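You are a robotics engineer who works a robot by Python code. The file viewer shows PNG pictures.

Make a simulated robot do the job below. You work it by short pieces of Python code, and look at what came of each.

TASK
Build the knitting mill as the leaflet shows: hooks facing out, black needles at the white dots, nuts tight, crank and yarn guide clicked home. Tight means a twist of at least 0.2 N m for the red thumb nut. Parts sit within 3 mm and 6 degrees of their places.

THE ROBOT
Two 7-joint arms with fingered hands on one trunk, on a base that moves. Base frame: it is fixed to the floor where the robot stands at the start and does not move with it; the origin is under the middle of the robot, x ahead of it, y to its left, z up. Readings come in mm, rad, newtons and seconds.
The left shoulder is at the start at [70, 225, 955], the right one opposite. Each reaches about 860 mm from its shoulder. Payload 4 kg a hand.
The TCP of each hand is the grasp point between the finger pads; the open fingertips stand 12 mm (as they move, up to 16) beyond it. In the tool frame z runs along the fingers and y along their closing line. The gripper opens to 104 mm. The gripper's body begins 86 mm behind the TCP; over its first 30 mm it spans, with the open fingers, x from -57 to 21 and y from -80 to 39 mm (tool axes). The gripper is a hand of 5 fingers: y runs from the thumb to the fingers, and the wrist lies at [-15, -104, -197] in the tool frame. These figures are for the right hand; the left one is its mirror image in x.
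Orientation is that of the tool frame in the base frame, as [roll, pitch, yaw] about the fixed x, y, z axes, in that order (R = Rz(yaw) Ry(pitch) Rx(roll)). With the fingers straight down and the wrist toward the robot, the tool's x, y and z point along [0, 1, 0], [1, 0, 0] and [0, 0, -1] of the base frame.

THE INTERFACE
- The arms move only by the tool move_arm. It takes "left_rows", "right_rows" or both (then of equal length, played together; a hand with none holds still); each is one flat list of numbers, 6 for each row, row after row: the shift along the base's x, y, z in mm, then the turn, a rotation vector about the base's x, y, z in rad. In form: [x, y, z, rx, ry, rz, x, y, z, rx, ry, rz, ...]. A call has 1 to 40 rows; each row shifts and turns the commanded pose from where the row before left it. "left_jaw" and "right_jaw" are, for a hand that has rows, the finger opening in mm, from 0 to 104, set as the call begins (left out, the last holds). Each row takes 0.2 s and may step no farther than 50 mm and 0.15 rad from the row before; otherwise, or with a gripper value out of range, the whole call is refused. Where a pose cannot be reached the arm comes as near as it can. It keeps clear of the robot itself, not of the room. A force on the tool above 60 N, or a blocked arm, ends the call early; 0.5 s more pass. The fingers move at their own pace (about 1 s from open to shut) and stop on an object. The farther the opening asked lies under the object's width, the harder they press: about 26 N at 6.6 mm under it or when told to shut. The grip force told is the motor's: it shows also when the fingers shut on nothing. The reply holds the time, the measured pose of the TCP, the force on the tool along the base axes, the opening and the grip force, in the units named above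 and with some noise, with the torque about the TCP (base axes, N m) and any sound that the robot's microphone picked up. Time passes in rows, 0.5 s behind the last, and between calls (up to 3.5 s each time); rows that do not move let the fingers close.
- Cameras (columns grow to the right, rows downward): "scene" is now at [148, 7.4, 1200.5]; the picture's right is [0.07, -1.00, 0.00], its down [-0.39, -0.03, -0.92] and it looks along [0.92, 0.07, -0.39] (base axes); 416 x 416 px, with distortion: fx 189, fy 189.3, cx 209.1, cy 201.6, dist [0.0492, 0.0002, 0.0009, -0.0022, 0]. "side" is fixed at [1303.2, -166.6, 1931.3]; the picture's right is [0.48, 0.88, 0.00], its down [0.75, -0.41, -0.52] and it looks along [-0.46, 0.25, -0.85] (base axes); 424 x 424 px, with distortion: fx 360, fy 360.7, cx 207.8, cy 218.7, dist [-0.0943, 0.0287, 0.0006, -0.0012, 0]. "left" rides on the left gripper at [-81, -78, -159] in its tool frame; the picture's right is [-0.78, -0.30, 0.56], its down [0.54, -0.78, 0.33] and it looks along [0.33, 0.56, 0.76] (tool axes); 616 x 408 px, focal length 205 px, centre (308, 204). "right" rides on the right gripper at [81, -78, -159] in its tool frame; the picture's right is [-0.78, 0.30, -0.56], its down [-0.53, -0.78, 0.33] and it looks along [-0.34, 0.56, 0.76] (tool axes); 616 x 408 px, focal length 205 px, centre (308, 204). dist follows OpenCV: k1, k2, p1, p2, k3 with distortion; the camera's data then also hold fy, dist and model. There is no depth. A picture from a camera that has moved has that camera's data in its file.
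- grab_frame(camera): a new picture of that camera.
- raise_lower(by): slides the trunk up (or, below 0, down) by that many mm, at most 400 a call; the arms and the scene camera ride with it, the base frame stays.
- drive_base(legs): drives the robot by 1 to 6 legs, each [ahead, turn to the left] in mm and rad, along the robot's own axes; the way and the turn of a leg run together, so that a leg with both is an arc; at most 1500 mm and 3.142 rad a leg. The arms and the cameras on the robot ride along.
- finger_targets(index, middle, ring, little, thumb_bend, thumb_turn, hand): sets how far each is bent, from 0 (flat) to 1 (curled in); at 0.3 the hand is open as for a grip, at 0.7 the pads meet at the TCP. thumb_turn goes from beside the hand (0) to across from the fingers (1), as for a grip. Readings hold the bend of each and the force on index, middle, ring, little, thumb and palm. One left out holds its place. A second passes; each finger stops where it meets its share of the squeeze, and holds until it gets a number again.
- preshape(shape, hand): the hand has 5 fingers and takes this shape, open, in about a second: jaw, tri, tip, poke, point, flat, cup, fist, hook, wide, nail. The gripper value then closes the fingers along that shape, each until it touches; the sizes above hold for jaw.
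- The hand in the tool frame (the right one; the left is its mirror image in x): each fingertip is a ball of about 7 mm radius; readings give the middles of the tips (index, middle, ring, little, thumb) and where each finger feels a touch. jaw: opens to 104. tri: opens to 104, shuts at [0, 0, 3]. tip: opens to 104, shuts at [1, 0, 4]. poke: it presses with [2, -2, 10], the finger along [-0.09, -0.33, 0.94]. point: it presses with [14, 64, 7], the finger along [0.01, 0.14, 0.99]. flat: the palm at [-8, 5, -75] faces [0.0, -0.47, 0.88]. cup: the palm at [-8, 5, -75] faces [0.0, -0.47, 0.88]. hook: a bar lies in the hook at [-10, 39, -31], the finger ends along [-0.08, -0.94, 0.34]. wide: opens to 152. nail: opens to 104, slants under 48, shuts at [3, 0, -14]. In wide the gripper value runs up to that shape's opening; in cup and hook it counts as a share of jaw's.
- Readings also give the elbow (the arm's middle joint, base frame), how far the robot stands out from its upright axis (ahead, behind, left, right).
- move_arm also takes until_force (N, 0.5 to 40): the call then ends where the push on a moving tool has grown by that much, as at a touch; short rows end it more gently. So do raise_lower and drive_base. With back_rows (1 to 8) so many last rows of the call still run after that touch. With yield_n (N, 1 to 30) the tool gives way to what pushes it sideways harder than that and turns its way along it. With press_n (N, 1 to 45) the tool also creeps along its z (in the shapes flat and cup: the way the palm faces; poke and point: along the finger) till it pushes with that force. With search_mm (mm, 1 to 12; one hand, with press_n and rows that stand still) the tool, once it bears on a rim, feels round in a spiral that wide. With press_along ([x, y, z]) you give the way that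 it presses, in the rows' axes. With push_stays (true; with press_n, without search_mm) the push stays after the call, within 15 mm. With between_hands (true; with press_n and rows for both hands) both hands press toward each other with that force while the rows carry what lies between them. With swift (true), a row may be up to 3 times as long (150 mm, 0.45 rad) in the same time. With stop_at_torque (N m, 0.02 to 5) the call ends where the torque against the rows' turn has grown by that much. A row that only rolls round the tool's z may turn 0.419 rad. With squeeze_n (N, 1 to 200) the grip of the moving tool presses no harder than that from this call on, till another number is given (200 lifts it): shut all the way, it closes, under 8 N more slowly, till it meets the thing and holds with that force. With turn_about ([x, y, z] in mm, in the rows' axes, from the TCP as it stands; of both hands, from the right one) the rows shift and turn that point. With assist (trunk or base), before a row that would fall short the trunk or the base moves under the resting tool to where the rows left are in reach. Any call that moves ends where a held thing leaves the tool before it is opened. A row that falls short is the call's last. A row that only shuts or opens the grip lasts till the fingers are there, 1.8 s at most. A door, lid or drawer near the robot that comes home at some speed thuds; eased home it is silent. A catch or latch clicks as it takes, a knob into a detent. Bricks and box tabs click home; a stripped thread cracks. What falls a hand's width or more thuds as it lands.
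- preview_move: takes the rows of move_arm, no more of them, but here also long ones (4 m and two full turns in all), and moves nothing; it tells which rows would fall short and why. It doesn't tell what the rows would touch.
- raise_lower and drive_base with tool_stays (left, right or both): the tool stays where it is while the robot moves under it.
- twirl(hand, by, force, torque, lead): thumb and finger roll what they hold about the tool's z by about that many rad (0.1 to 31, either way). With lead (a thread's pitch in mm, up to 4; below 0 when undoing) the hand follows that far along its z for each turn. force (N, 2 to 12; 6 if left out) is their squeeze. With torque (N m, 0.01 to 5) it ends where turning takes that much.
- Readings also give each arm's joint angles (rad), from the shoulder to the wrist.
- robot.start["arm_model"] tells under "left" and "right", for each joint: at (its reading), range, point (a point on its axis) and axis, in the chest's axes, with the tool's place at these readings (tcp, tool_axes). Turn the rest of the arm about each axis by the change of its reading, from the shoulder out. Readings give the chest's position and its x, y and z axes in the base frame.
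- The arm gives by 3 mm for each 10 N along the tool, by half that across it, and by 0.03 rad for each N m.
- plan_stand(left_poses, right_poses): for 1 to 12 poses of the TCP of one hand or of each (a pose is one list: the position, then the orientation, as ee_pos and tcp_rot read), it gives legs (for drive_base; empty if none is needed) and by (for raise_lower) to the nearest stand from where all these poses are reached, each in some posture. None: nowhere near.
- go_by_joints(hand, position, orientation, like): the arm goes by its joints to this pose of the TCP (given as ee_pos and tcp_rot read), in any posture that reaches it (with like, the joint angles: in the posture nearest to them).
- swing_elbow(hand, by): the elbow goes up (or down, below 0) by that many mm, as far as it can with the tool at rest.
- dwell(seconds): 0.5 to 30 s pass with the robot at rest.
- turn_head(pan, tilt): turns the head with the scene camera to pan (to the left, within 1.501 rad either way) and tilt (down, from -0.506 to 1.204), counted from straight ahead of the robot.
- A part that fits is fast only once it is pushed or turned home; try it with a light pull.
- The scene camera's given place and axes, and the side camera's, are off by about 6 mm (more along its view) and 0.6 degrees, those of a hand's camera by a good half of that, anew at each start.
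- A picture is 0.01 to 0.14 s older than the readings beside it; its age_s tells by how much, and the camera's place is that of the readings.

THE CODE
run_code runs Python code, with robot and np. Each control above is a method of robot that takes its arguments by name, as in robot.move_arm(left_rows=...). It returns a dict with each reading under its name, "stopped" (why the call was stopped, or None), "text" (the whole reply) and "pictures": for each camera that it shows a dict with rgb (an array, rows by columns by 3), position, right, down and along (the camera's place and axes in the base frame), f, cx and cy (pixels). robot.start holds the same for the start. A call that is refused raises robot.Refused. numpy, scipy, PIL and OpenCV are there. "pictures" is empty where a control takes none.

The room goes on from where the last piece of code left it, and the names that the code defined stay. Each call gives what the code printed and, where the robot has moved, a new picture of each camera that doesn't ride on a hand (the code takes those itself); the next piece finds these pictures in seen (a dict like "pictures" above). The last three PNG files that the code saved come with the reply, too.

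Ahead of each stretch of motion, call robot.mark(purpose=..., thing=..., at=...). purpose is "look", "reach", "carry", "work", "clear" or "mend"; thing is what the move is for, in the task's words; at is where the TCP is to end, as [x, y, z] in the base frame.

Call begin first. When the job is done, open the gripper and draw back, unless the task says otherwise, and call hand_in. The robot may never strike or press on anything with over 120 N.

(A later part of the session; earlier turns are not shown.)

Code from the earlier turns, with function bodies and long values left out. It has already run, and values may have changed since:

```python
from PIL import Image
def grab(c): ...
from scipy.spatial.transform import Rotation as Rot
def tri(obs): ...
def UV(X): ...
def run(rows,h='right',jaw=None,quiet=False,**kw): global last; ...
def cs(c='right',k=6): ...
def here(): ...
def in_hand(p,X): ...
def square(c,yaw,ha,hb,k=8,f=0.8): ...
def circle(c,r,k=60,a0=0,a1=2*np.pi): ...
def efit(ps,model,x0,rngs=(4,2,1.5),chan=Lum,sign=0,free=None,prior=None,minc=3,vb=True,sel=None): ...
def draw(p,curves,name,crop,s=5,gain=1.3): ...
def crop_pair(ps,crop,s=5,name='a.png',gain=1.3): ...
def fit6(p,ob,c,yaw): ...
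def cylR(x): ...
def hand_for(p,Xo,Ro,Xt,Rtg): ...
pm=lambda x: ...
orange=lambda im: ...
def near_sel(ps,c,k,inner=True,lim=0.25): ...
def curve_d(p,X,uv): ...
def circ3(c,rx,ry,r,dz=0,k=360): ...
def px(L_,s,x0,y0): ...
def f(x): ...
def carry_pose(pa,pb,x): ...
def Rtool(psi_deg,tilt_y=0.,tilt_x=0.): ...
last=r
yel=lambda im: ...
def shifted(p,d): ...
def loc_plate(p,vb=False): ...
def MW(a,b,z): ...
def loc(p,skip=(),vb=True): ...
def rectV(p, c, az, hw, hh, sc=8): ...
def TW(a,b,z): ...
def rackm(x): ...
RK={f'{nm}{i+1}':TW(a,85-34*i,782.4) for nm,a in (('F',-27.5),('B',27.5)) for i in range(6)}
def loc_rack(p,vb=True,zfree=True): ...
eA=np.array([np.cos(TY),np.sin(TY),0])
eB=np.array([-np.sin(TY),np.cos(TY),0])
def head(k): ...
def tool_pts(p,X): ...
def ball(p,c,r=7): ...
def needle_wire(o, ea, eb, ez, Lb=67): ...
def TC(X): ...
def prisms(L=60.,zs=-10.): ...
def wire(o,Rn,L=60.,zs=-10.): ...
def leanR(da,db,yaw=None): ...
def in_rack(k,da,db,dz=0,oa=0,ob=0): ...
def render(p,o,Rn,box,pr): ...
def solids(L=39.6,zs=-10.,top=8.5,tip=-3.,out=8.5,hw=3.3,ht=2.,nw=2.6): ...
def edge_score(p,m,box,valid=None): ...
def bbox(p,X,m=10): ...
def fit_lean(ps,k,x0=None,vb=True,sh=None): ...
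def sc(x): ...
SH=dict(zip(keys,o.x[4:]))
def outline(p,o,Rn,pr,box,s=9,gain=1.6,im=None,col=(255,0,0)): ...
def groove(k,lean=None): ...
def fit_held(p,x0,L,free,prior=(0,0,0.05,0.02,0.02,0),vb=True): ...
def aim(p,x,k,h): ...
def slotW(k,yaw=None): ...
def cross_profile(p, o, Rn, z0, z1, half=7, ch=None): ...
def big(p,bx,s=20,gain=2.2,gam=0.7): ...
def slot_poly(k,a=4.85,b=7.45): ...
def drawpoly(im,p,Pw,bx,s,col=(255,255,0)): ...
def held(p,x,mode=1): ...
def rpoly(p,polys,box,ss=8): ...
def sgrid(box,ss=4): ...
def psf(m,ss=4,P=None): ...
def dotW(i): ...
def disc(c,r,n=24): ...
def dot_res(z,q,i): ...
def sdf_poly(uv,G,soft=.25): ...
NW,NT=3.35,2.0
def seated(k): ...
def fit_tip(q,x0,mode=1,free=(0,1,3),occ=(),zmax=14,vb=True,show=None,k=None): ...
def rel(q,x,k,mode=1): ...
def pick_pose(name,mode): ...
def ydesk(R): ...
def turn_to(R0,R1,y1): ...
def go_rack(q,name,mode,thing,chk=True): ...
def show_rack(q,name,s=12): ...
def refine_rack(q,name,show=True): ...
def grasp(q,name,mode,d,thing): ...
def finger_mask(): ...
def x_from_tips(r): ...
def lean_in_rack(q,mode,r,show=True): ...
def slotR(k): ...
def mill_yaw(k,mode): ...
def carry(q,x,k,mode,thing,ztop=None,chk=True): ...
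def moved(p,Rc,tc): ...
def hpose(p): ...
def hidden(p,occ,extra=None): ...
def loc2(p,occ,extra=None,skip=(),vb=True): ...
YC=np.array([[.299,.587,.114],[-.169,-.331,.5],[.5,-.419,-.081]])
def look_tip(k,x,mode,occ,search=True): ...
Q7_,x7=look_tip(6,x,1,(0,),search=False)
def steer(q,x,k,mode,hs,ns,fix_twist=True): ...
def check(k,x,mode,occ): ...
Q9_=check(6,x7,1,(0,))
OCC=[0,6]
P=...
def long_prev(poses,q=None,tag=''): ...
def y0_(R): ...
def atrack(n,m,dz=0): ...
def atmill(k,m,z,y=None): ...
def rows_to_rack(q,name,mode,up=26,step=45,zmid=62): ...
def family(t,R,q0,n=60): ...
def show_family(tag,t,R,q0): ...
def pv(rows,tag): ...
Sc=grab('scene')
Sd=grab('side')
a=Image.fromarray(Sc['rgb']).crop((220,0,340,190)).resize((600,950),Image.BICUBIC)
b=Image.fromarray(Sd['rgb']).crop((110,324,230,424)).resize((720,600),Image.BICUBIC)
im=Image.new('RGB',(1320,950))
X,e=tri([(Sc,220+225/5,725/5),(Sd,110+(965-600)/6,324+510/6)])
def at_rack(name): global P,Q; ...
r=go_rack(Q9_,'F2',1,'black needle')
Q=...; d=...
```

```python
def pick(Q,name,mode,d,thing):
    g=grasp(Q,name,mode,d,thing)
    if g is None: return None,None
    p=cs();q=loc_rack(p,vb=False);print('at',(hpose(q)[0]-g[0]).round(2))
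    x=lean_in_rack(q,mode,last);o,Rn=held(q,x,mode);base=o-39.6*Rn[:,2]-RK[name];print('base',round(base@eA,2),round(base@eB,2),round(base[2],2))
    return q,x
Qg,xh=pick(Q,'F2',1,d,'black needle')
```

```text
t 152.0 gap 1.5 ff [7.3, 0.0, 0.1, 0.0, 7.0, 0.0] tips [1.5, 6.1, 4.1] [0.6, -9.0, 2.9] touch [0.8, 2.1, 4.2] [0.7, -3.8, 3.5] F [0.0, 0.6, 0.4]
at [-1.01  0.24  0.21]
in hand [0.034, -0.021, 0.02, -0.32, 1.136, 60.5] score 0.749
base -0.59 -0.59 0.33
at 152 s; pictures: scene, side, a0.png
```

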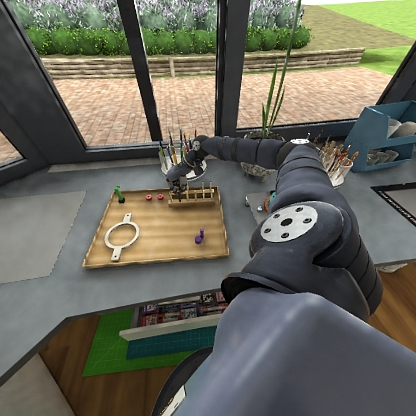

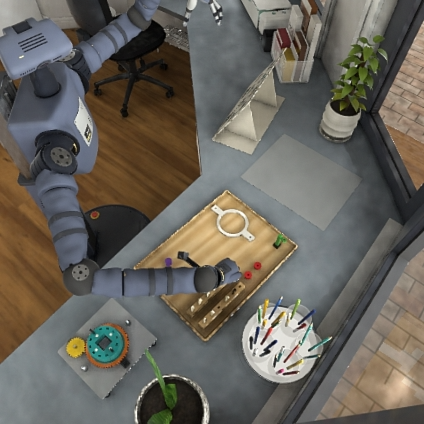

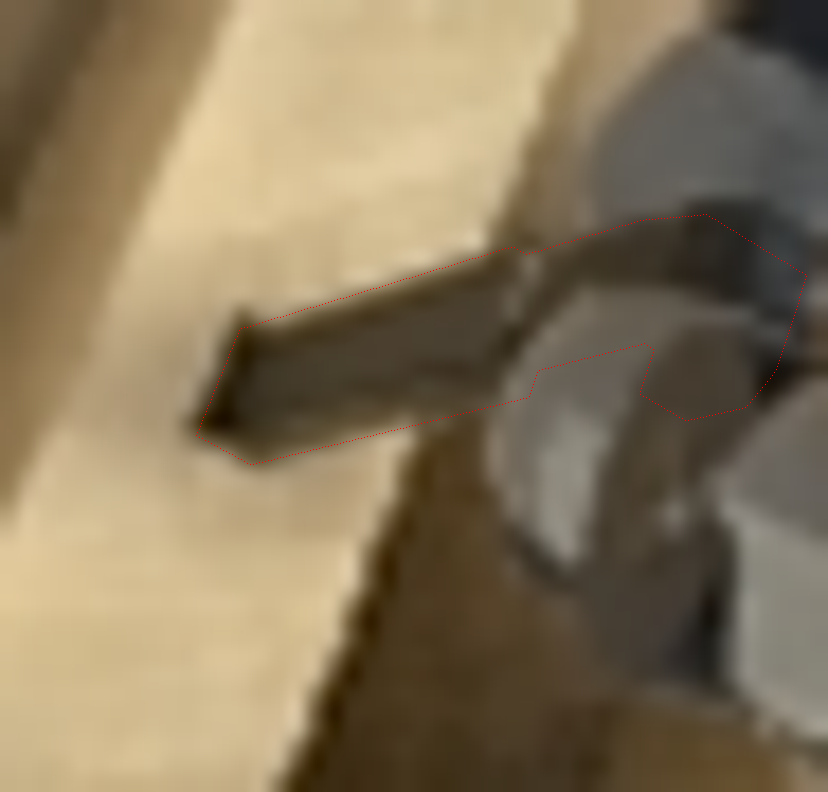

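```python
r=carry(Qg,xh,3,1,'black needle',ztop=955)
if r is not None: Qa,xa=look_tip(3,xh,1,OCC)
```

```text
18 rows: every row is in reach
t=156.1 stopped=None
 right: pos [ 927.8 -278.7  929.1] rot [-3.124, 0.039, -1.209] F [ 0.4 -0.9  0.1] T [0.03 0.   0.  ] gap 0.1 grip 7.0 ff [7.0, 0.0, 0.1, 0.0, 7.0, 0.0] q [ 0.85  1.91 -1.24  1.5   2.09 -1.82 -2.78] elbow [ 790.4 -425.4 1223. ]
  > right joints allow a turn about the tool's z of: [3.491, -0.349]
cyl [ 944.7 -319.8  855.3] UV [ 765.13 -639.78  855.3 ] yaw 0.85 n 12 med res 0.06 max 0.18
tips [2.2, 6.0, 5.5] [0.9, -8.3, 2.5] [7.0, 0.0, 0.1, 0.0, 7.0, 0.0]
tip fit [0.004, 0.089, 0.02, 0.2, 1.4, 60.5] rms 2.48 n 121
tip-slot [ 1.1  -8.37  8.86] along ray to top [ 4.62 -5.82  0.  ] lean [-0.03  0.11] twist -0.6
at 156 s; pictures: scene, side, tip.png, a0.png
```

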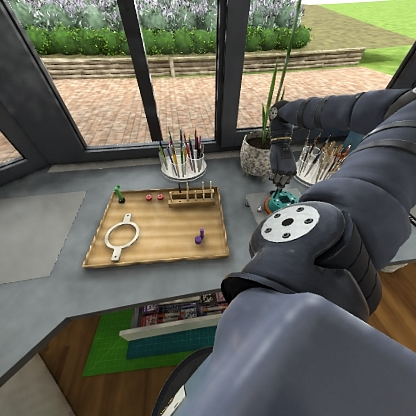

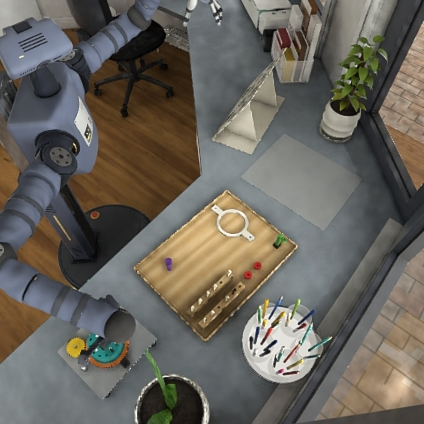

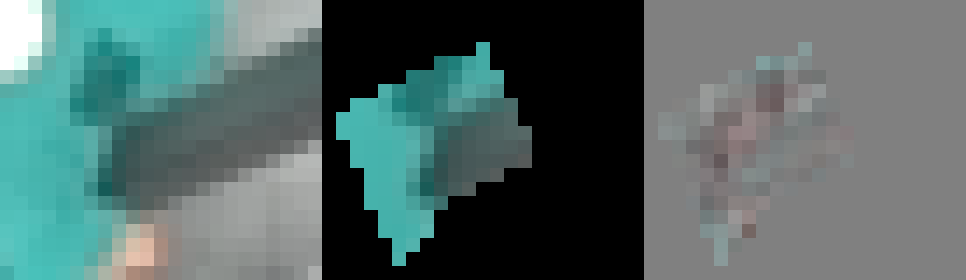

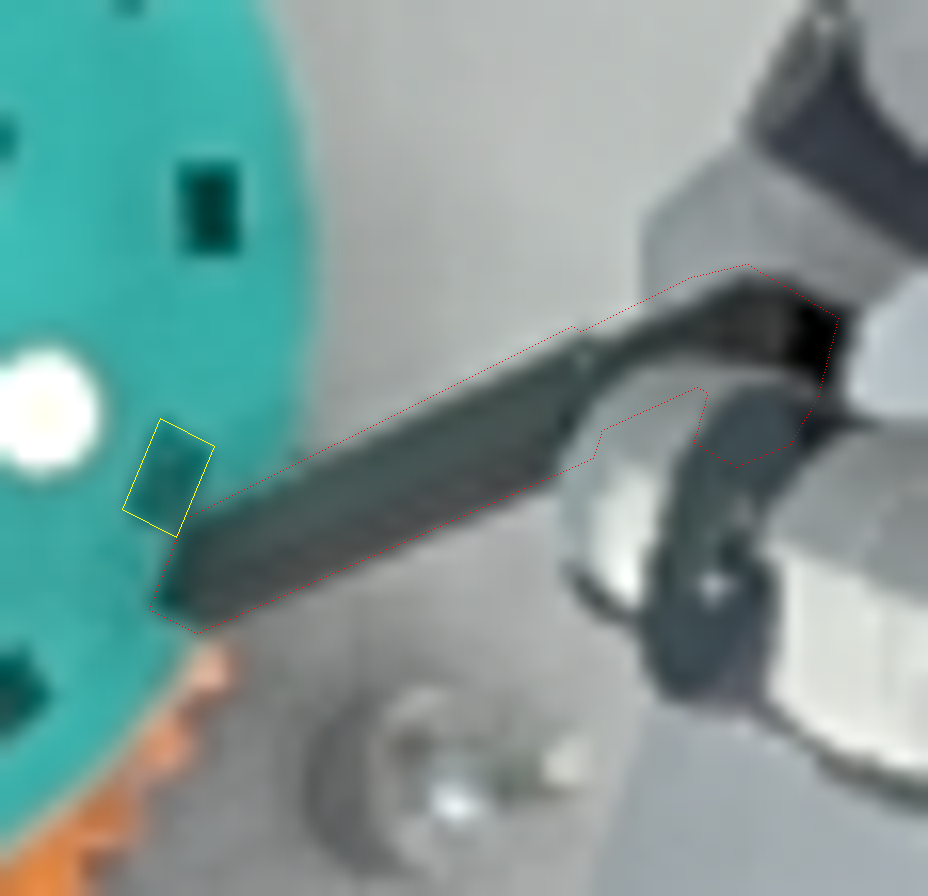

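```python
def steer(q,x,k,mode,hs,ns,fix=True):
    o,Rn=held(q,x,mode);tip=o-x[5]*Rn[:,2];t0,R0=hpose(q);ray=tip-q['position']
    rv=Rot.from_matrix(slotR(k)@Rn.T).as_rotvec()
    if not fix or np.linalg.norm(rv[:2])<0.035: rv[:2]=0
    else: rv[:2]*=0.9
    rv[2]=0 if (not fix or abs(rv[2])<np.radians(2.5)) else rv[2]*0.8
    D=Rot.from_rotvec(rv).as_matrix();ray=D@ray;ray/=-ray[2]
    rows=[];cur=t0.copy()
    for i,(h,n) in enumerate(zip(hs,ns)):
        T=slotW(k)-ray*h if h>-3 else slotW(k)+[0,0,h]
        tg=T+D@(t0-tip)
        rows+=[[*((tg-cur)/n),*(rv/n if i==0 else rv*0)]]*n;cur=tg
    return rows,cur
def stage1(q,x,k,mode,thing,h=3.0):
    rows,tg=steer(q,x,k,mode,[h],[3])
    robot.mark(purpose='carry',thing=thing,at=tg.round().tolist());r=run(rows,quiet=True)
    q2=check(k,x,mode,OCC);print('hand error',(hpose(q2)[0]-tg).round(2))
    b=(258,222,316,278);im=outline(q2,*held(q2,x,mode),solids(L=60.5,**SH),b,16,im=big(q2,b,16,gain=1.4,gam=.8));drawpoly(im,q2,slot_poly(k),b,16);Image.fromarray(im).save('a0.png')
    x2=fit_tip(q2,x,mode,free=(0,1),occ=OCC,vb=False);print('refit change mm',((x2-x)[:2]*-60).round(2))
    return q2
Qb=stage1(Qa,xa,3,1,'black needle')
```

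```text
cyl [ 944.7 -319.8  855.3] UV [ 765.13 -639.78  855.3 ] yaw 0.85 n 12 med res 0.06 max 0.38
tip-slot [-2.33 -1.08  3.04] along ray to top [-1.19  0.09  0.  ] lean [0.   0.02] twist -0.8
tips [2.2, 6.0, 5.5] [0.9, -8.3, 2.5] [7.4, 0.1, 0.0, 0.0, 7.5, 0.0]
hand error [-0.1  -1.16  0.02]
refit change mm [ 0.38 -1.45]
at 157 s; pictures: scene, side, a0.png
```

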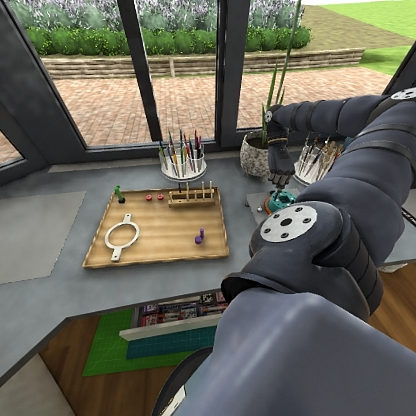

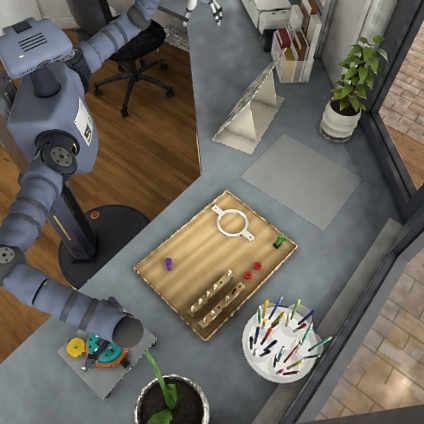

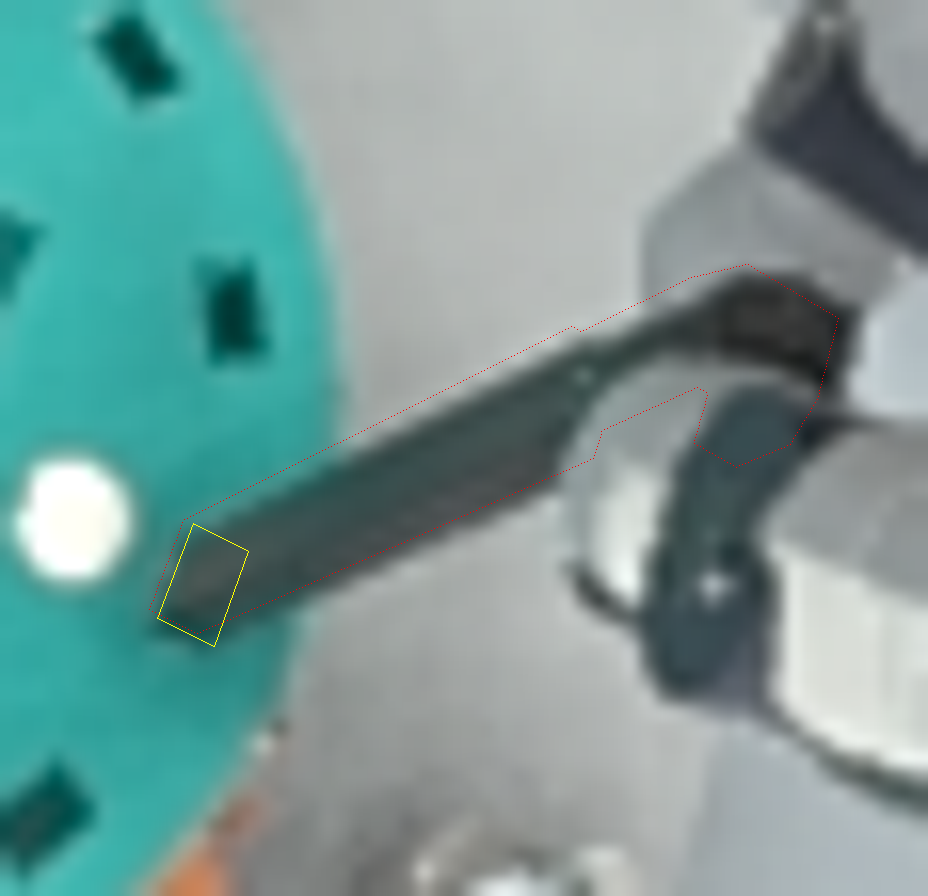

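```python
def relook(k,x,mode):
    p=cs(k=8);q=loc2(p,OCC,held(p,x,mode),skip=(k,),vb=False);q=loc2(q,OCC,held(q,x,mode),skip=(k,),vb=False)
    x2=fit_tip(q,x,mode,free=(0,1),occ=OCC,show=1.5);x2=fit_tip(q,x2,mode,free=(0,1),occ=OCC,show=1.5,vb=False);print('change mm',((x2-x)[:2]*-60).round(2));rel(q,x2,k,mode)
    b=(258,222,316,278);im=outline(q,*held(q,x2,mode),solids(L=60.5,**SH),b,16,im=big(q,b,16,gain=1.4,gam=.8));drawpoly(im,q,slot_poly(k),b,16);Image.fromarray(im).save('a0.png')
    return q,x2
Qc,xc=relook(3,xa,1)
```

```text
tip fit [-0.002, 0.113, 0.02, 0.2, 1.4, 60.5] rms 3.45 n 164
change mm [ 0.39 -1.5 ]
tip-slot [-1.98 -2.63  3.06] along ray to top [-0.83 -1.48  0.  ] lean [-0.01  0.04] twist -0.8
at 157 s; pictures: tip.png, a0.png
```

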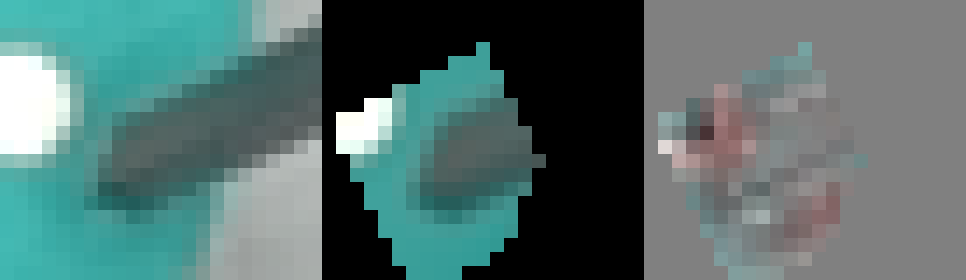

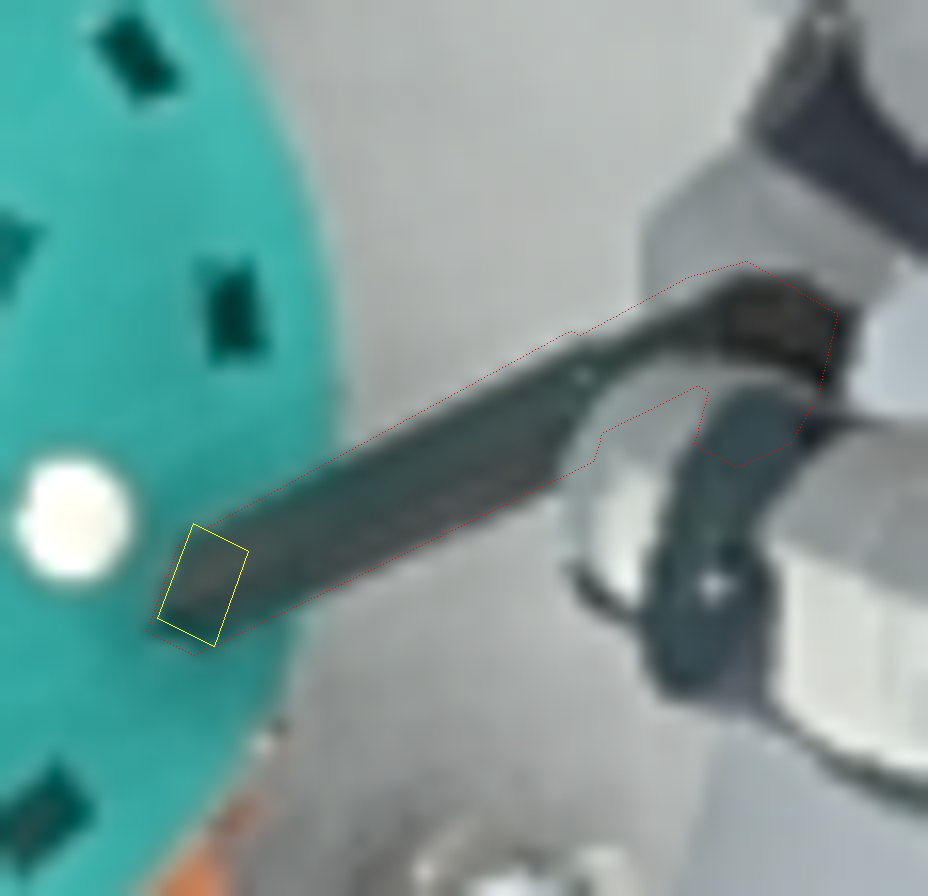

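```python
last=robot.dwell(seconds=1.0);print(last['right_fingertips'][0],last['right_fingertips'][4],last['right_finger forces'],last['right_touch'])
Qd,xd=relook(3,xc,1)
```

```text
[2.2, 6.0, 5.5] [0.9, -8.3, 2.5] [7.2, 0.0, 0.0, 0.0, 7.4, 0.0] [[1.0, 1.1, 3.7], None, None, None, [1.2, -3.5, 3.5]]
tip fit [-0.002, 0.118, 0.02, 0.2, 1.4, 60.5] rms 3.44 n 160
change mm [-0.04 -0.26]
tip-slot [-2.15 -2.72  3.16] along ray to top [-0.96 -1.54  0.  ] lean [-0.    0.05] twist -0.8
at 158 s; pictures: scene, side, tip.png, a0.png
```

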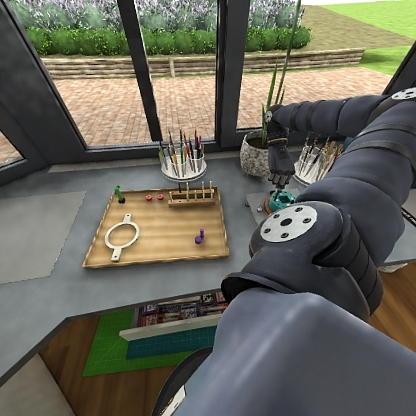

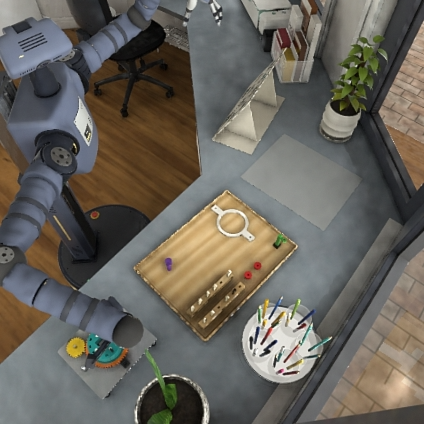

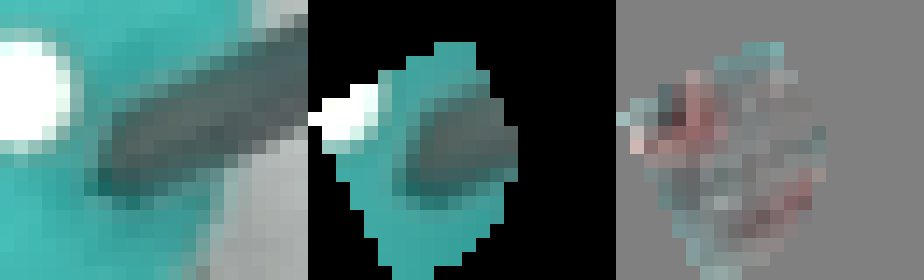

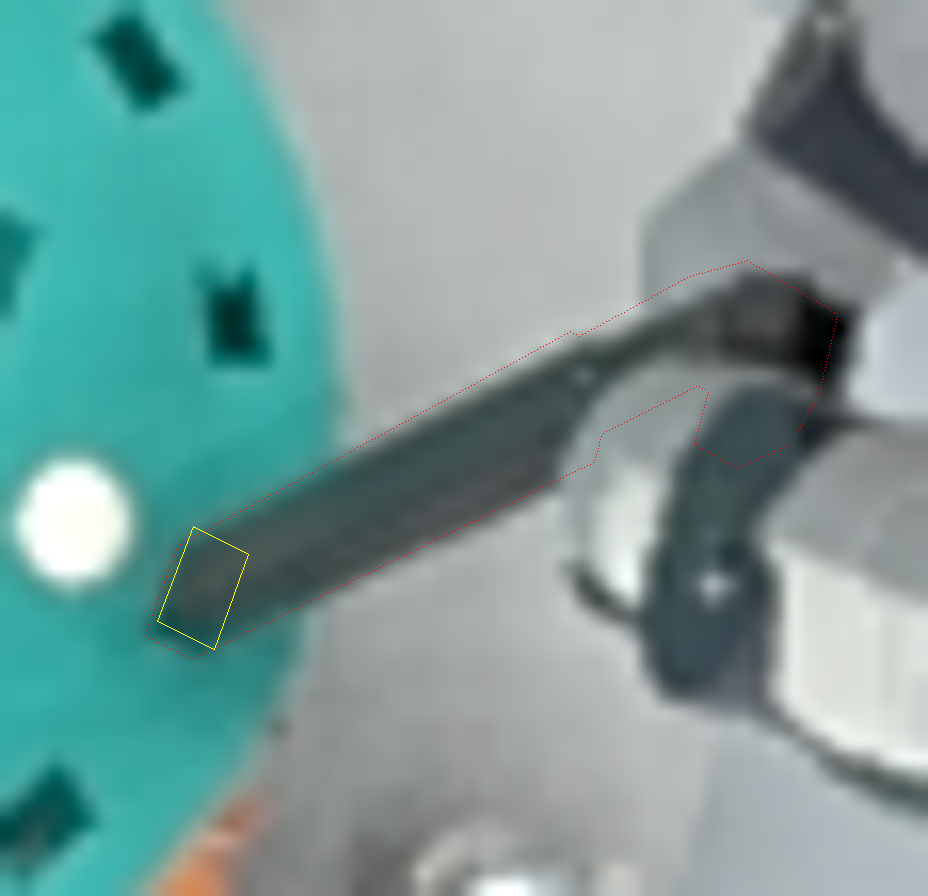

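```python
def insert(q,x,k,mode,thing,depth=36):
    n=max(1,int(np.ceil((depth-8)/5)))
    rows,tg=steer(q,x,k,mode,[1.3,-1.5,-8,-depth],[2,3,3,n],fix=False)
    robot.mark(purpose='carry',thing=thing,at=(tg+[0,0,max(0,depth-34.3)]).round().tolist())
    r=run(rows,until_force=2,quiet=True);print('t',r['time_s'],'F',r['right_ft_force'])
    return check(k,x,mode,OCC)
xd[1]+=0.003
Qe=insert(Qd,xd,3,1,'black needle')
```

```text
t=159.1 stopped=stopped in row 3 (right hand): the force on the tool changed by as much as was asked; the commanded pose now lies on the row's line, as far along as the tool got
 right: pos [ 927.4 -280.5  923.3] rot [3.071, 0.007, -1.21] F [0.6 0.3 0.5] T [-0.01  0.02  0.03] gap 0.1 grip 7.2 ff [7.2, 0.0, 0.0, 0.0, 7.4, 0.0] q [ 0.83  1.85 -1.22  1.42  2.09 -1.9  -2.77] elbow [ 801.3 -410.6 1208.8]
  > right joints allow a turn about the tool's z of: [3.491, -0.349]
  > stopped in row 3 (right hand): the force on the tool changed by as much as was asked; the commanded pose now lies on the row's line, as far along as the tool got
t 159.1 F [0.6, 0.3, 0.5]
cyl [ 944.7 -319.8  855.3] UV [ 765.13 -639.78  855.3 ] yaw 0.85 n 12 med res 0.05 max 0.2
tip-slot [-1.7  -2.44  3.26] along ray to top [-0.47 -1.22  0.  ] lean [-0.01  0.05] twist -0.8
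tips [2.2, 6.0, 5.5] [0.9, -8.3, 2.5] [7.2, 0.0, 0.0, 0.0, 7.4, 0.0]
at 159 s; pictures: scene, side, a0.png
```

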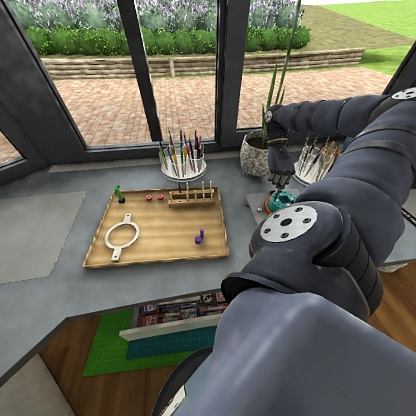

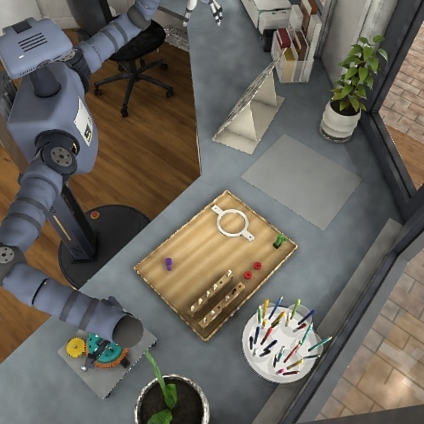

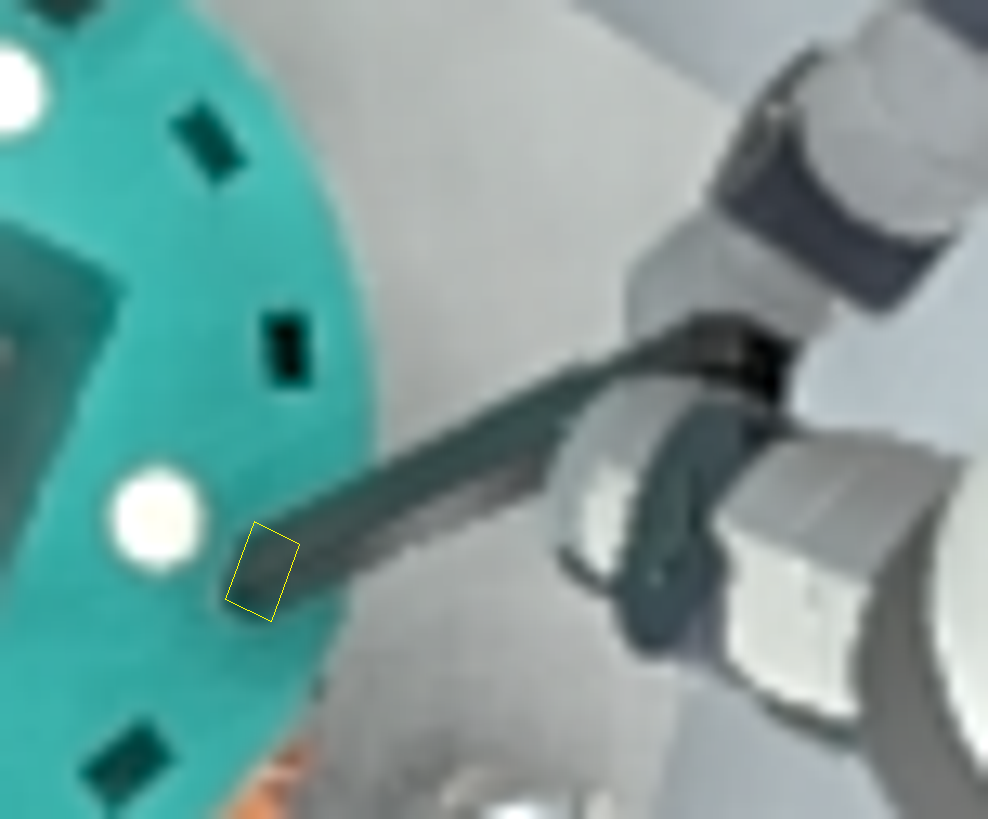

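```python
Qf,xf=relook(3,xd,1)
```

```text
tip fit [0.006, 0.124, 0.02, 0.2, 1.4, 60.5] rms 3.49 n 161
change mm [-0.45 -0.13]
tip-slot [-2.16 -2.56  3.29] along ray to top [-0.93 -1.33  0.  ] lean [0.   0.05] twist -0.8
at 159 s; pictures: tip.png, a0.png
```

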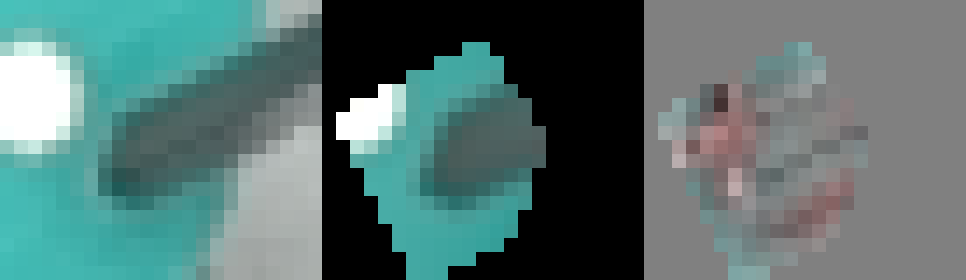

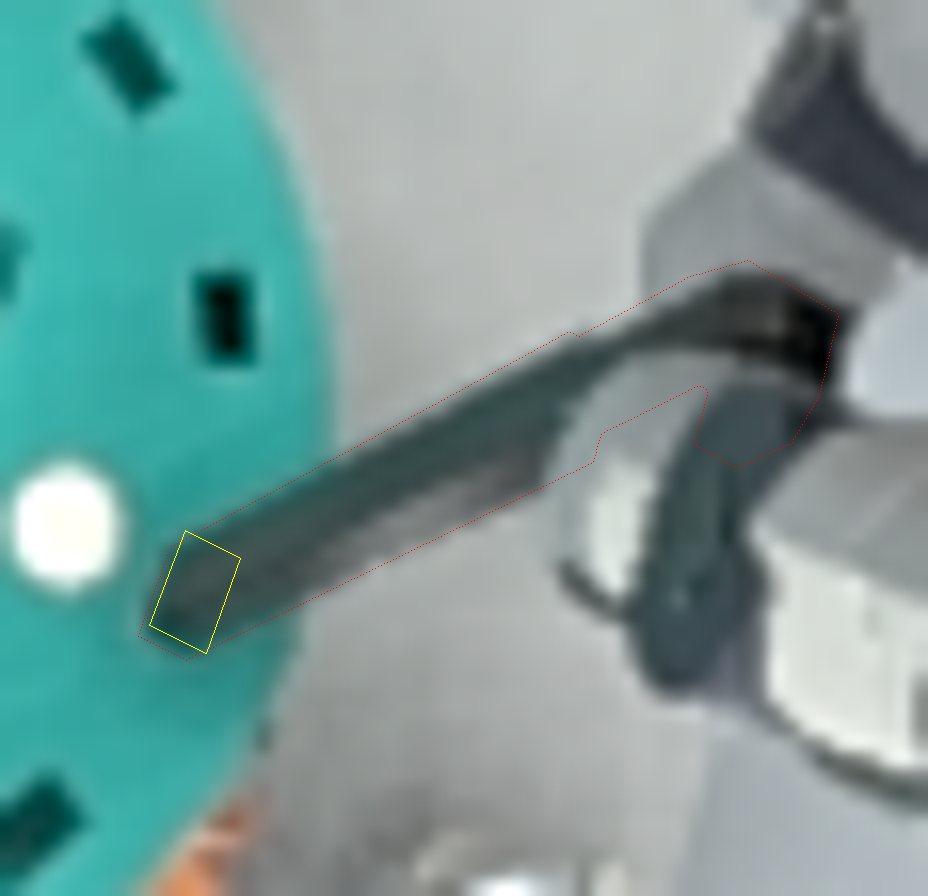

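```python
def face_split(q,x,mode,zr=((-50,-40),(-40,-30),(-30,-22))):
    o,Rn=held(q,x,mode)
    for z0,z1 in zr:
        ss,pr_,phi=cross_profile(q,o,Rn,z0,z1);m=pr_.mean(0)@YC.T
        print(z0,z1,'phi',round(phi,1),'model split',round(-(NW*abs(np.cos(np.radians(phi)))+NT*abs(np.sin(np.radians(phi))))+2*NW*abs(np.cos(np.radians(phi))),2))
        print('  s ',ss[20:121:5].round(1).tolist());print('  Y ',m[20:121:5,0].round().astype(int).tolist())
face_split(Qf,xf,1);face_split(Qd,xd,1,((-40,-30),));face_split(Q7_,x7,1,((-40,-30),))
b=(284,228,318,262)
ims=[outline(q,*held(q,x,1),solids(L=60.5,**SH),b,13,im=big(q,b,13,gain=2.0,gam=.7)) for q,x in [(Q7_,x7),(Qa,xa),(Qf,xf)]]
Image.fromarray(np.hstack(ims)).save('a0.png')
```

```text
-50 -40 phi 130.7 model split 0.67
  s  [-5.0, -4.5, -4.0, -3.5, -3.0, -2.5, -2.0, -1.5, -1.0, -0.5, -0.0, 0.5, 1.0, 1.5, 2.0, 2.5, 3.0, 3.5, 4.0, 4.5, 5.0]
  Y  [78, 77, 70, 56, 44, 39, 40, 41, 42, 41, 39, 37, 38, 41, 43, 43, 47, 59, 75, 87, 93]
-40 -30 phi 130.7 model split 0.67
  s  [-5.0, -4.5, -4.0, -3.5, -3.0, -2.5, -2.0, -1.5, -1.0, -0.5, -0.0, 0.5, 1.0, 1.5, 2.0, 2.5, 3.0, 3.5, 4.0, 4.5, 5.0]
  Y  [88, 88, 81, 64, 47, 37, 36, 38, 38, 37, 36, 40, 52, 64, 68, 67, 71, 84, 101, 111, 113]
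-30 -22 phi 130.7 model split 0.67
  s  [-5.0, -4.5, -4.0, -3.5, -3.0, -2.5, -2.0, -1.5, -1.0, -0.5, -0.0, 0.5, 1.0, 1.5, 2.0, 2.5, 3.0, 3.5, 4.0, 4.5, 5.0]
  Y  [108, 108, 99, 78, 53, 37, 34, 36, 37, 36, 35, 40, 53, 66, 71, 69, 67, 74, 91, 108, 116]
-40 -30 phi 130.4 model split 0.65
  s  [-5.0, -4.5, -4.0, -3.5, -3.0, -2.5, -2.0, -1.5, -1.0, -0.5, -0.0, 0.5, 1.0, 1.5, 2.0, 2.5, 3.0, 3.5, 4.0, 4.5, 5.0]
  Y  [89, 89, 80, 63, 47, 39, 38, 40, 40, 41, 40, 39, 38, 39, 41, 40, 41, 52, 75, 99, 111]
-40 -30 phi 134.2 model split 0.9
  s  [-5.0, -4.5, -4.0, -3.5, -3.0, -2.5, -2.0, -1.5, -1.0, -0.5, -0.0, 0.5, 1.0, 1.5, 2.0, 2.5, 3.0, 3.5, 4.0, 4.5, 5.0]
  Y  [108, 95, 72, 52, 42, 41, 43, 45, 45, 44, 42, 37, 36, 37, 38, 39, 46, 61, 75, 82, 83]
at 159 s; pictures: a0.png
```

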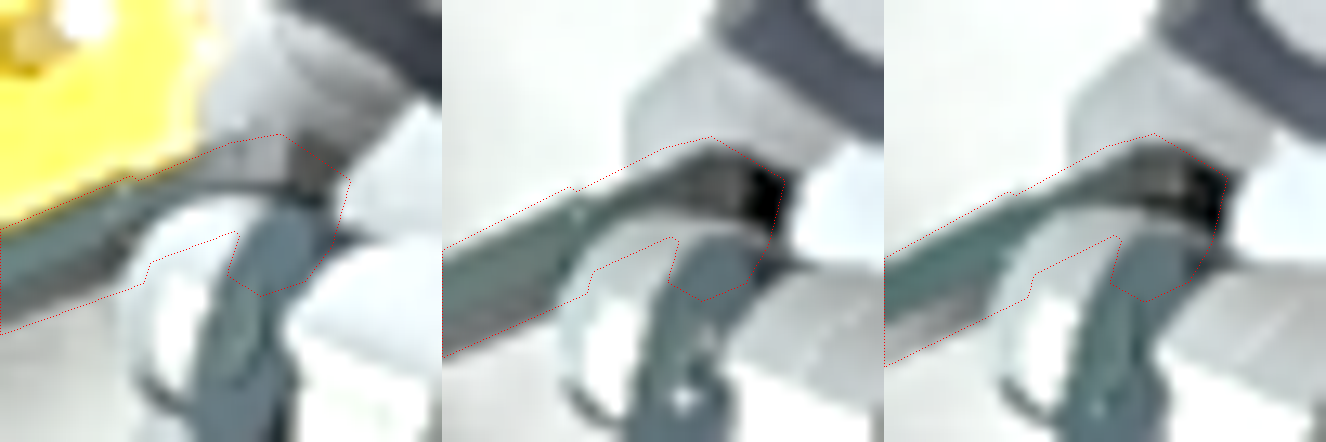

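```python
xg=xf.copy();xg[5]=63.6;xg[0]-=0.02;xg[1]-=0.02;xg[2]=0.05
for _ in range(2): xg=fit_tip(Qf,xg,1,free=(0,1),occ=OCC)
rel(Qf,xg,3)
rows,tg=steer(Qf,xg,3,1,[2.0],[2],fix=False)
dv=np.sum(rows,0)[:3];print(dv)
rows=[[0,0,dv[2]*.8,0,0,0],[dv[0]*.5,dv[1]*.5,dv[2]*.2,0,0,0],[dv[0]*.5,dv[1]*.5,0,0,0,0]]
robot.mark(purpose='mend',thing='black needle',at=tg.round().tolist());r=run(rows,quiet=True)
Qh,xh2=relook(3,xg,1);print((hpose(Qh)[0]-tg).round(2))
```

```text
tip fit [-0.012, 0.101, 0.05, 0.2, 1.4, 63.6] rms 3.59 n 162
tip fit [-0.012, 0.101, 0.05, 0.2, 1.4, 63.6] rms 3.58 n 162
tip-slot [-0.97 -1.4   0.09] along ray to top [-0.93 -1.36  0.  ] lean [-0.02  0.03] twist 0.9
[-0.68 -0.04  1.91]
tip fit [-0.0, 0.066, 0.05, 0.2, 1.4, 63.6] rms 3.23 n 157
change mm [-0.77  2.13]
tip-slot [-1.53  1.81  1.51] along ray to top [-0.98  2.39  0.  ] lean [-0.   -0.01] twist 1.0
[-0.16 -0.07 -0.49]
at 160 s; pictures: scene, side, tip.png, a0.png
```

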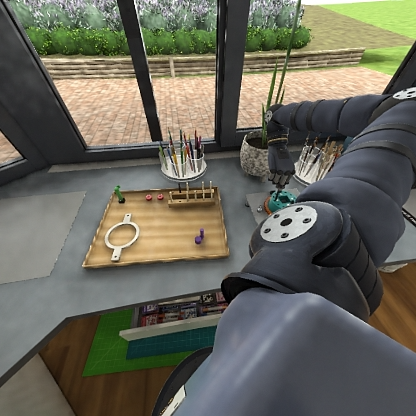

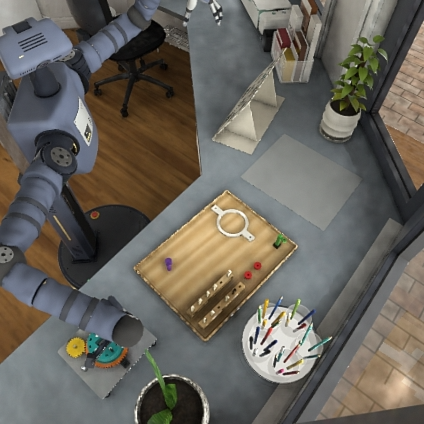

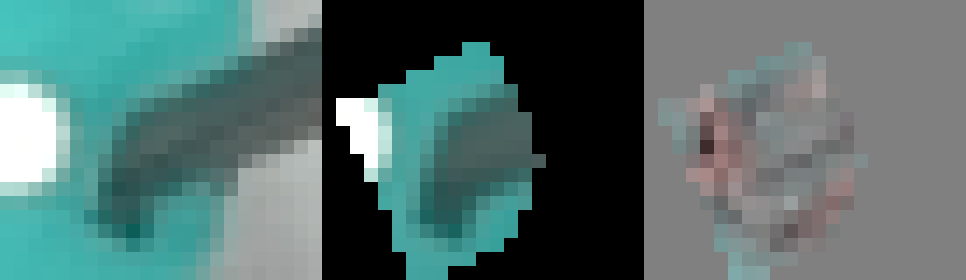

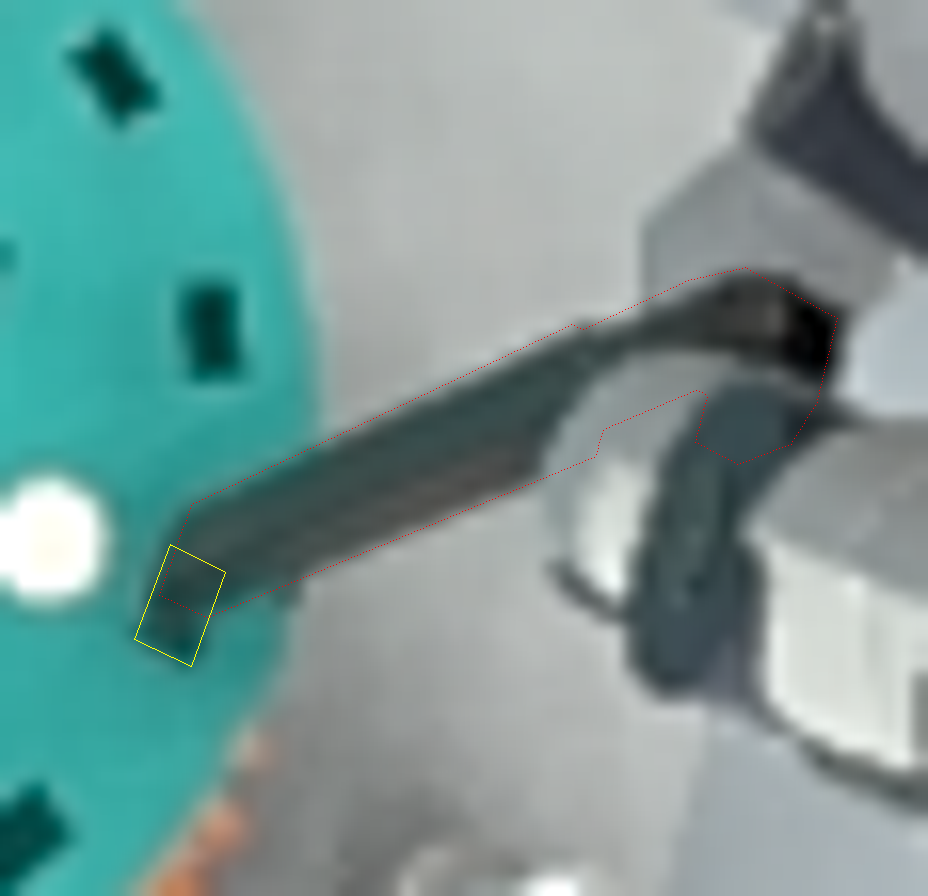

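```python
def insert(q,x,k,mode,thing,depth=36,h0=1.3,n0=2):
    n=max(1,int(np.ceil((depth-8)/5)))
    rows,tg=steer(q,x,k,mode,[h0,-1.5,-8,-depth],[n0,3,3,n],fix=False)
    robot.mark(purpose='carry',thing=thing,at=(tg+[0,0,max(0,depth-34.3)]).round().tolist())
    r=run(rows,until_force=2,quiet=True);print('t',r['time_s'],'F',r['right_ft_force'])
    return check(k,x,mode,OCC)
Qe=insert(Qh,xh2,3,1,'black needle',depth=37,h0=1.6,n0=3)
```

```text
t=161.8 stopped=stopped in row 7 (right hand): the force on the tool changed by as much as was asked; the commanded pose now lies on the row's line, as far along as the tool got
 right: pos [ 926.1 -279.6  924.1] rot [3.071, 0.007, -1.21] F [0.  0.1 0.8] T [-0.01 -0.03  0.  ] gap 0.1 grip 7.0 ff [7.1, 0.1, 0.1, 0.0, 7.2, 0.1] q [ 0.83  1.84 -1.22  1.43  2.09 -1.91 -2.76] elbow [ 803.1 -409.1 1209.9]
  > right joints allow a turn about the tool's z of: [3.491, -0.349]
  > stopped in row 7 (right hand): the force on the tool changed by as much as was asked; the commanded pose now lies on the row's line, as far along as the tool got
t 161.8 F [0.0, 0.1, 0.8]
cyl [ 944.7 -319.8  855.3] UV [ 765.13 -639.78  855.3 ] yaw 0.85 n 12 med res 0.04 max 0.23
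tip-slot [ 0.72  0.41 -0.04] along ray to top [0.7  0.39 0.  ] lean [-0.   -0.01] twist 1.1
tips [2.2, 6.3, 3.4] [0.7, -9.5, 2.8] [7.1, 0.1, 0.1, 0.0, 7.2, 0.1]
at 162 s; pictures: scene, side, a0.png
```

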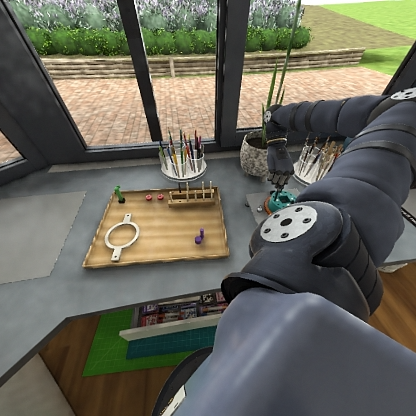

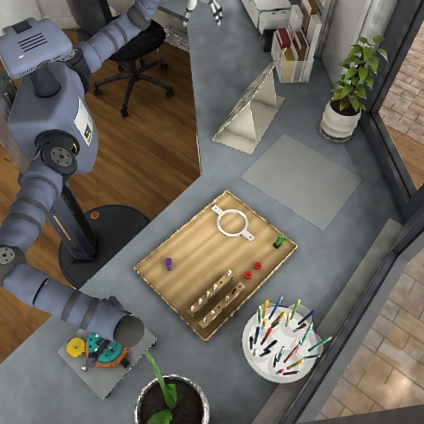

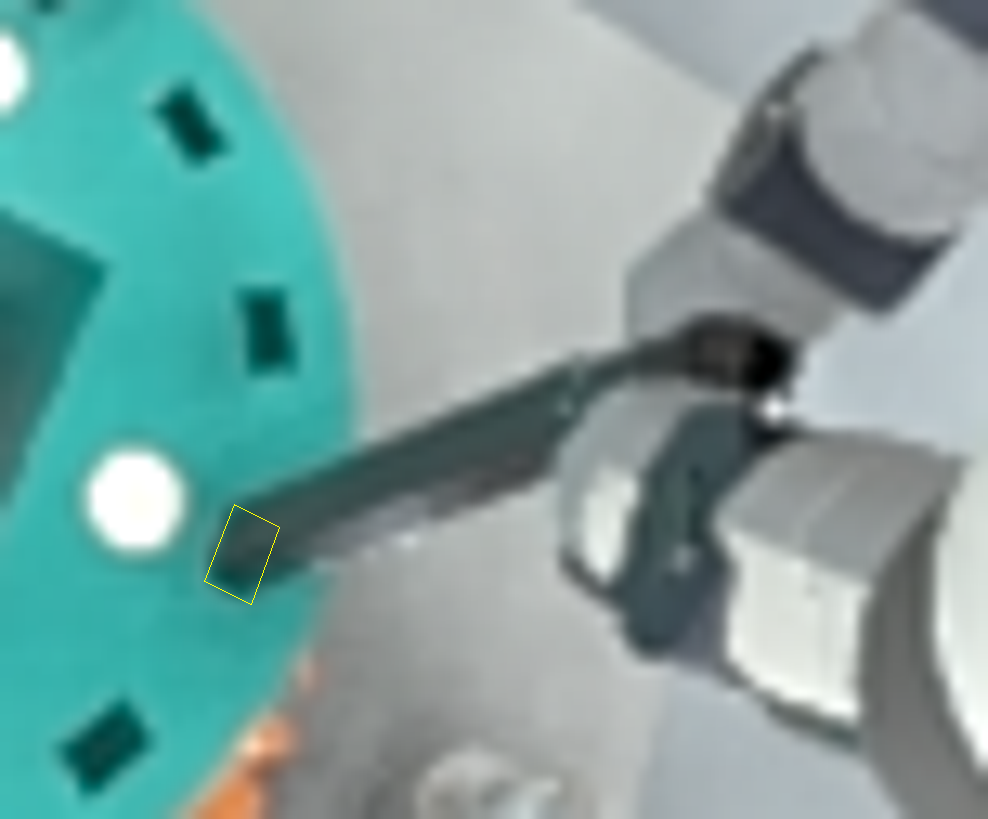

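```python
Qi,xi=relook(3,xh2,1);face_split(Qi,xi,1,((-40,-30),(-30,-22)))
```

```text
tip fit [0.024, 0.075, 0.05, 0.2, 1.4, 63.6] rms 2.93 n 152
change mm [-1.38 -0.56]
tip-slot [-0.79 -0.15  0.05] along ray to top [-0.77 -0.13  0.  ] lean [0.02 0.  ] twist 1.1
-40 -30 phi 135.9 model split 1.01
  s  [-5.0, -4.5, -4.0, -3.5, -3.0, -2.5, -2.0, -1.5, -1.0, -0.5, -0.0, 0.5, 1.0, 1.5, 2.0, 2.5, 3.0, 3.5, 4.0, 4.5, 5.0]
  Y  [106, 104, 89, 65, 44, 35, 34, 36, 37, 36, 35, 38, 48, 62, 71, 72, 72, 81, 98, 112, 114]
-30 -22 phi 135.9 model split 1.01
  s  [-5.0, -4.5, -4.0, -3.5, -3.0, -2.5, -2.0, -1.5, -1.0, -0.5, -0.0, 0.5, 1.0, 1.5, 2.0, 2.5, 3.0, 3.5, 4.0, 4.5, 5.0]
  Y  [114, 114, 101, 74, 48, 35, 33, 36, 37, 37, 36, 36, 38, 44, 48, 48, 47, 53, 74, 100, 115]
at 162 s; pictures: tip.png, a0.png
```

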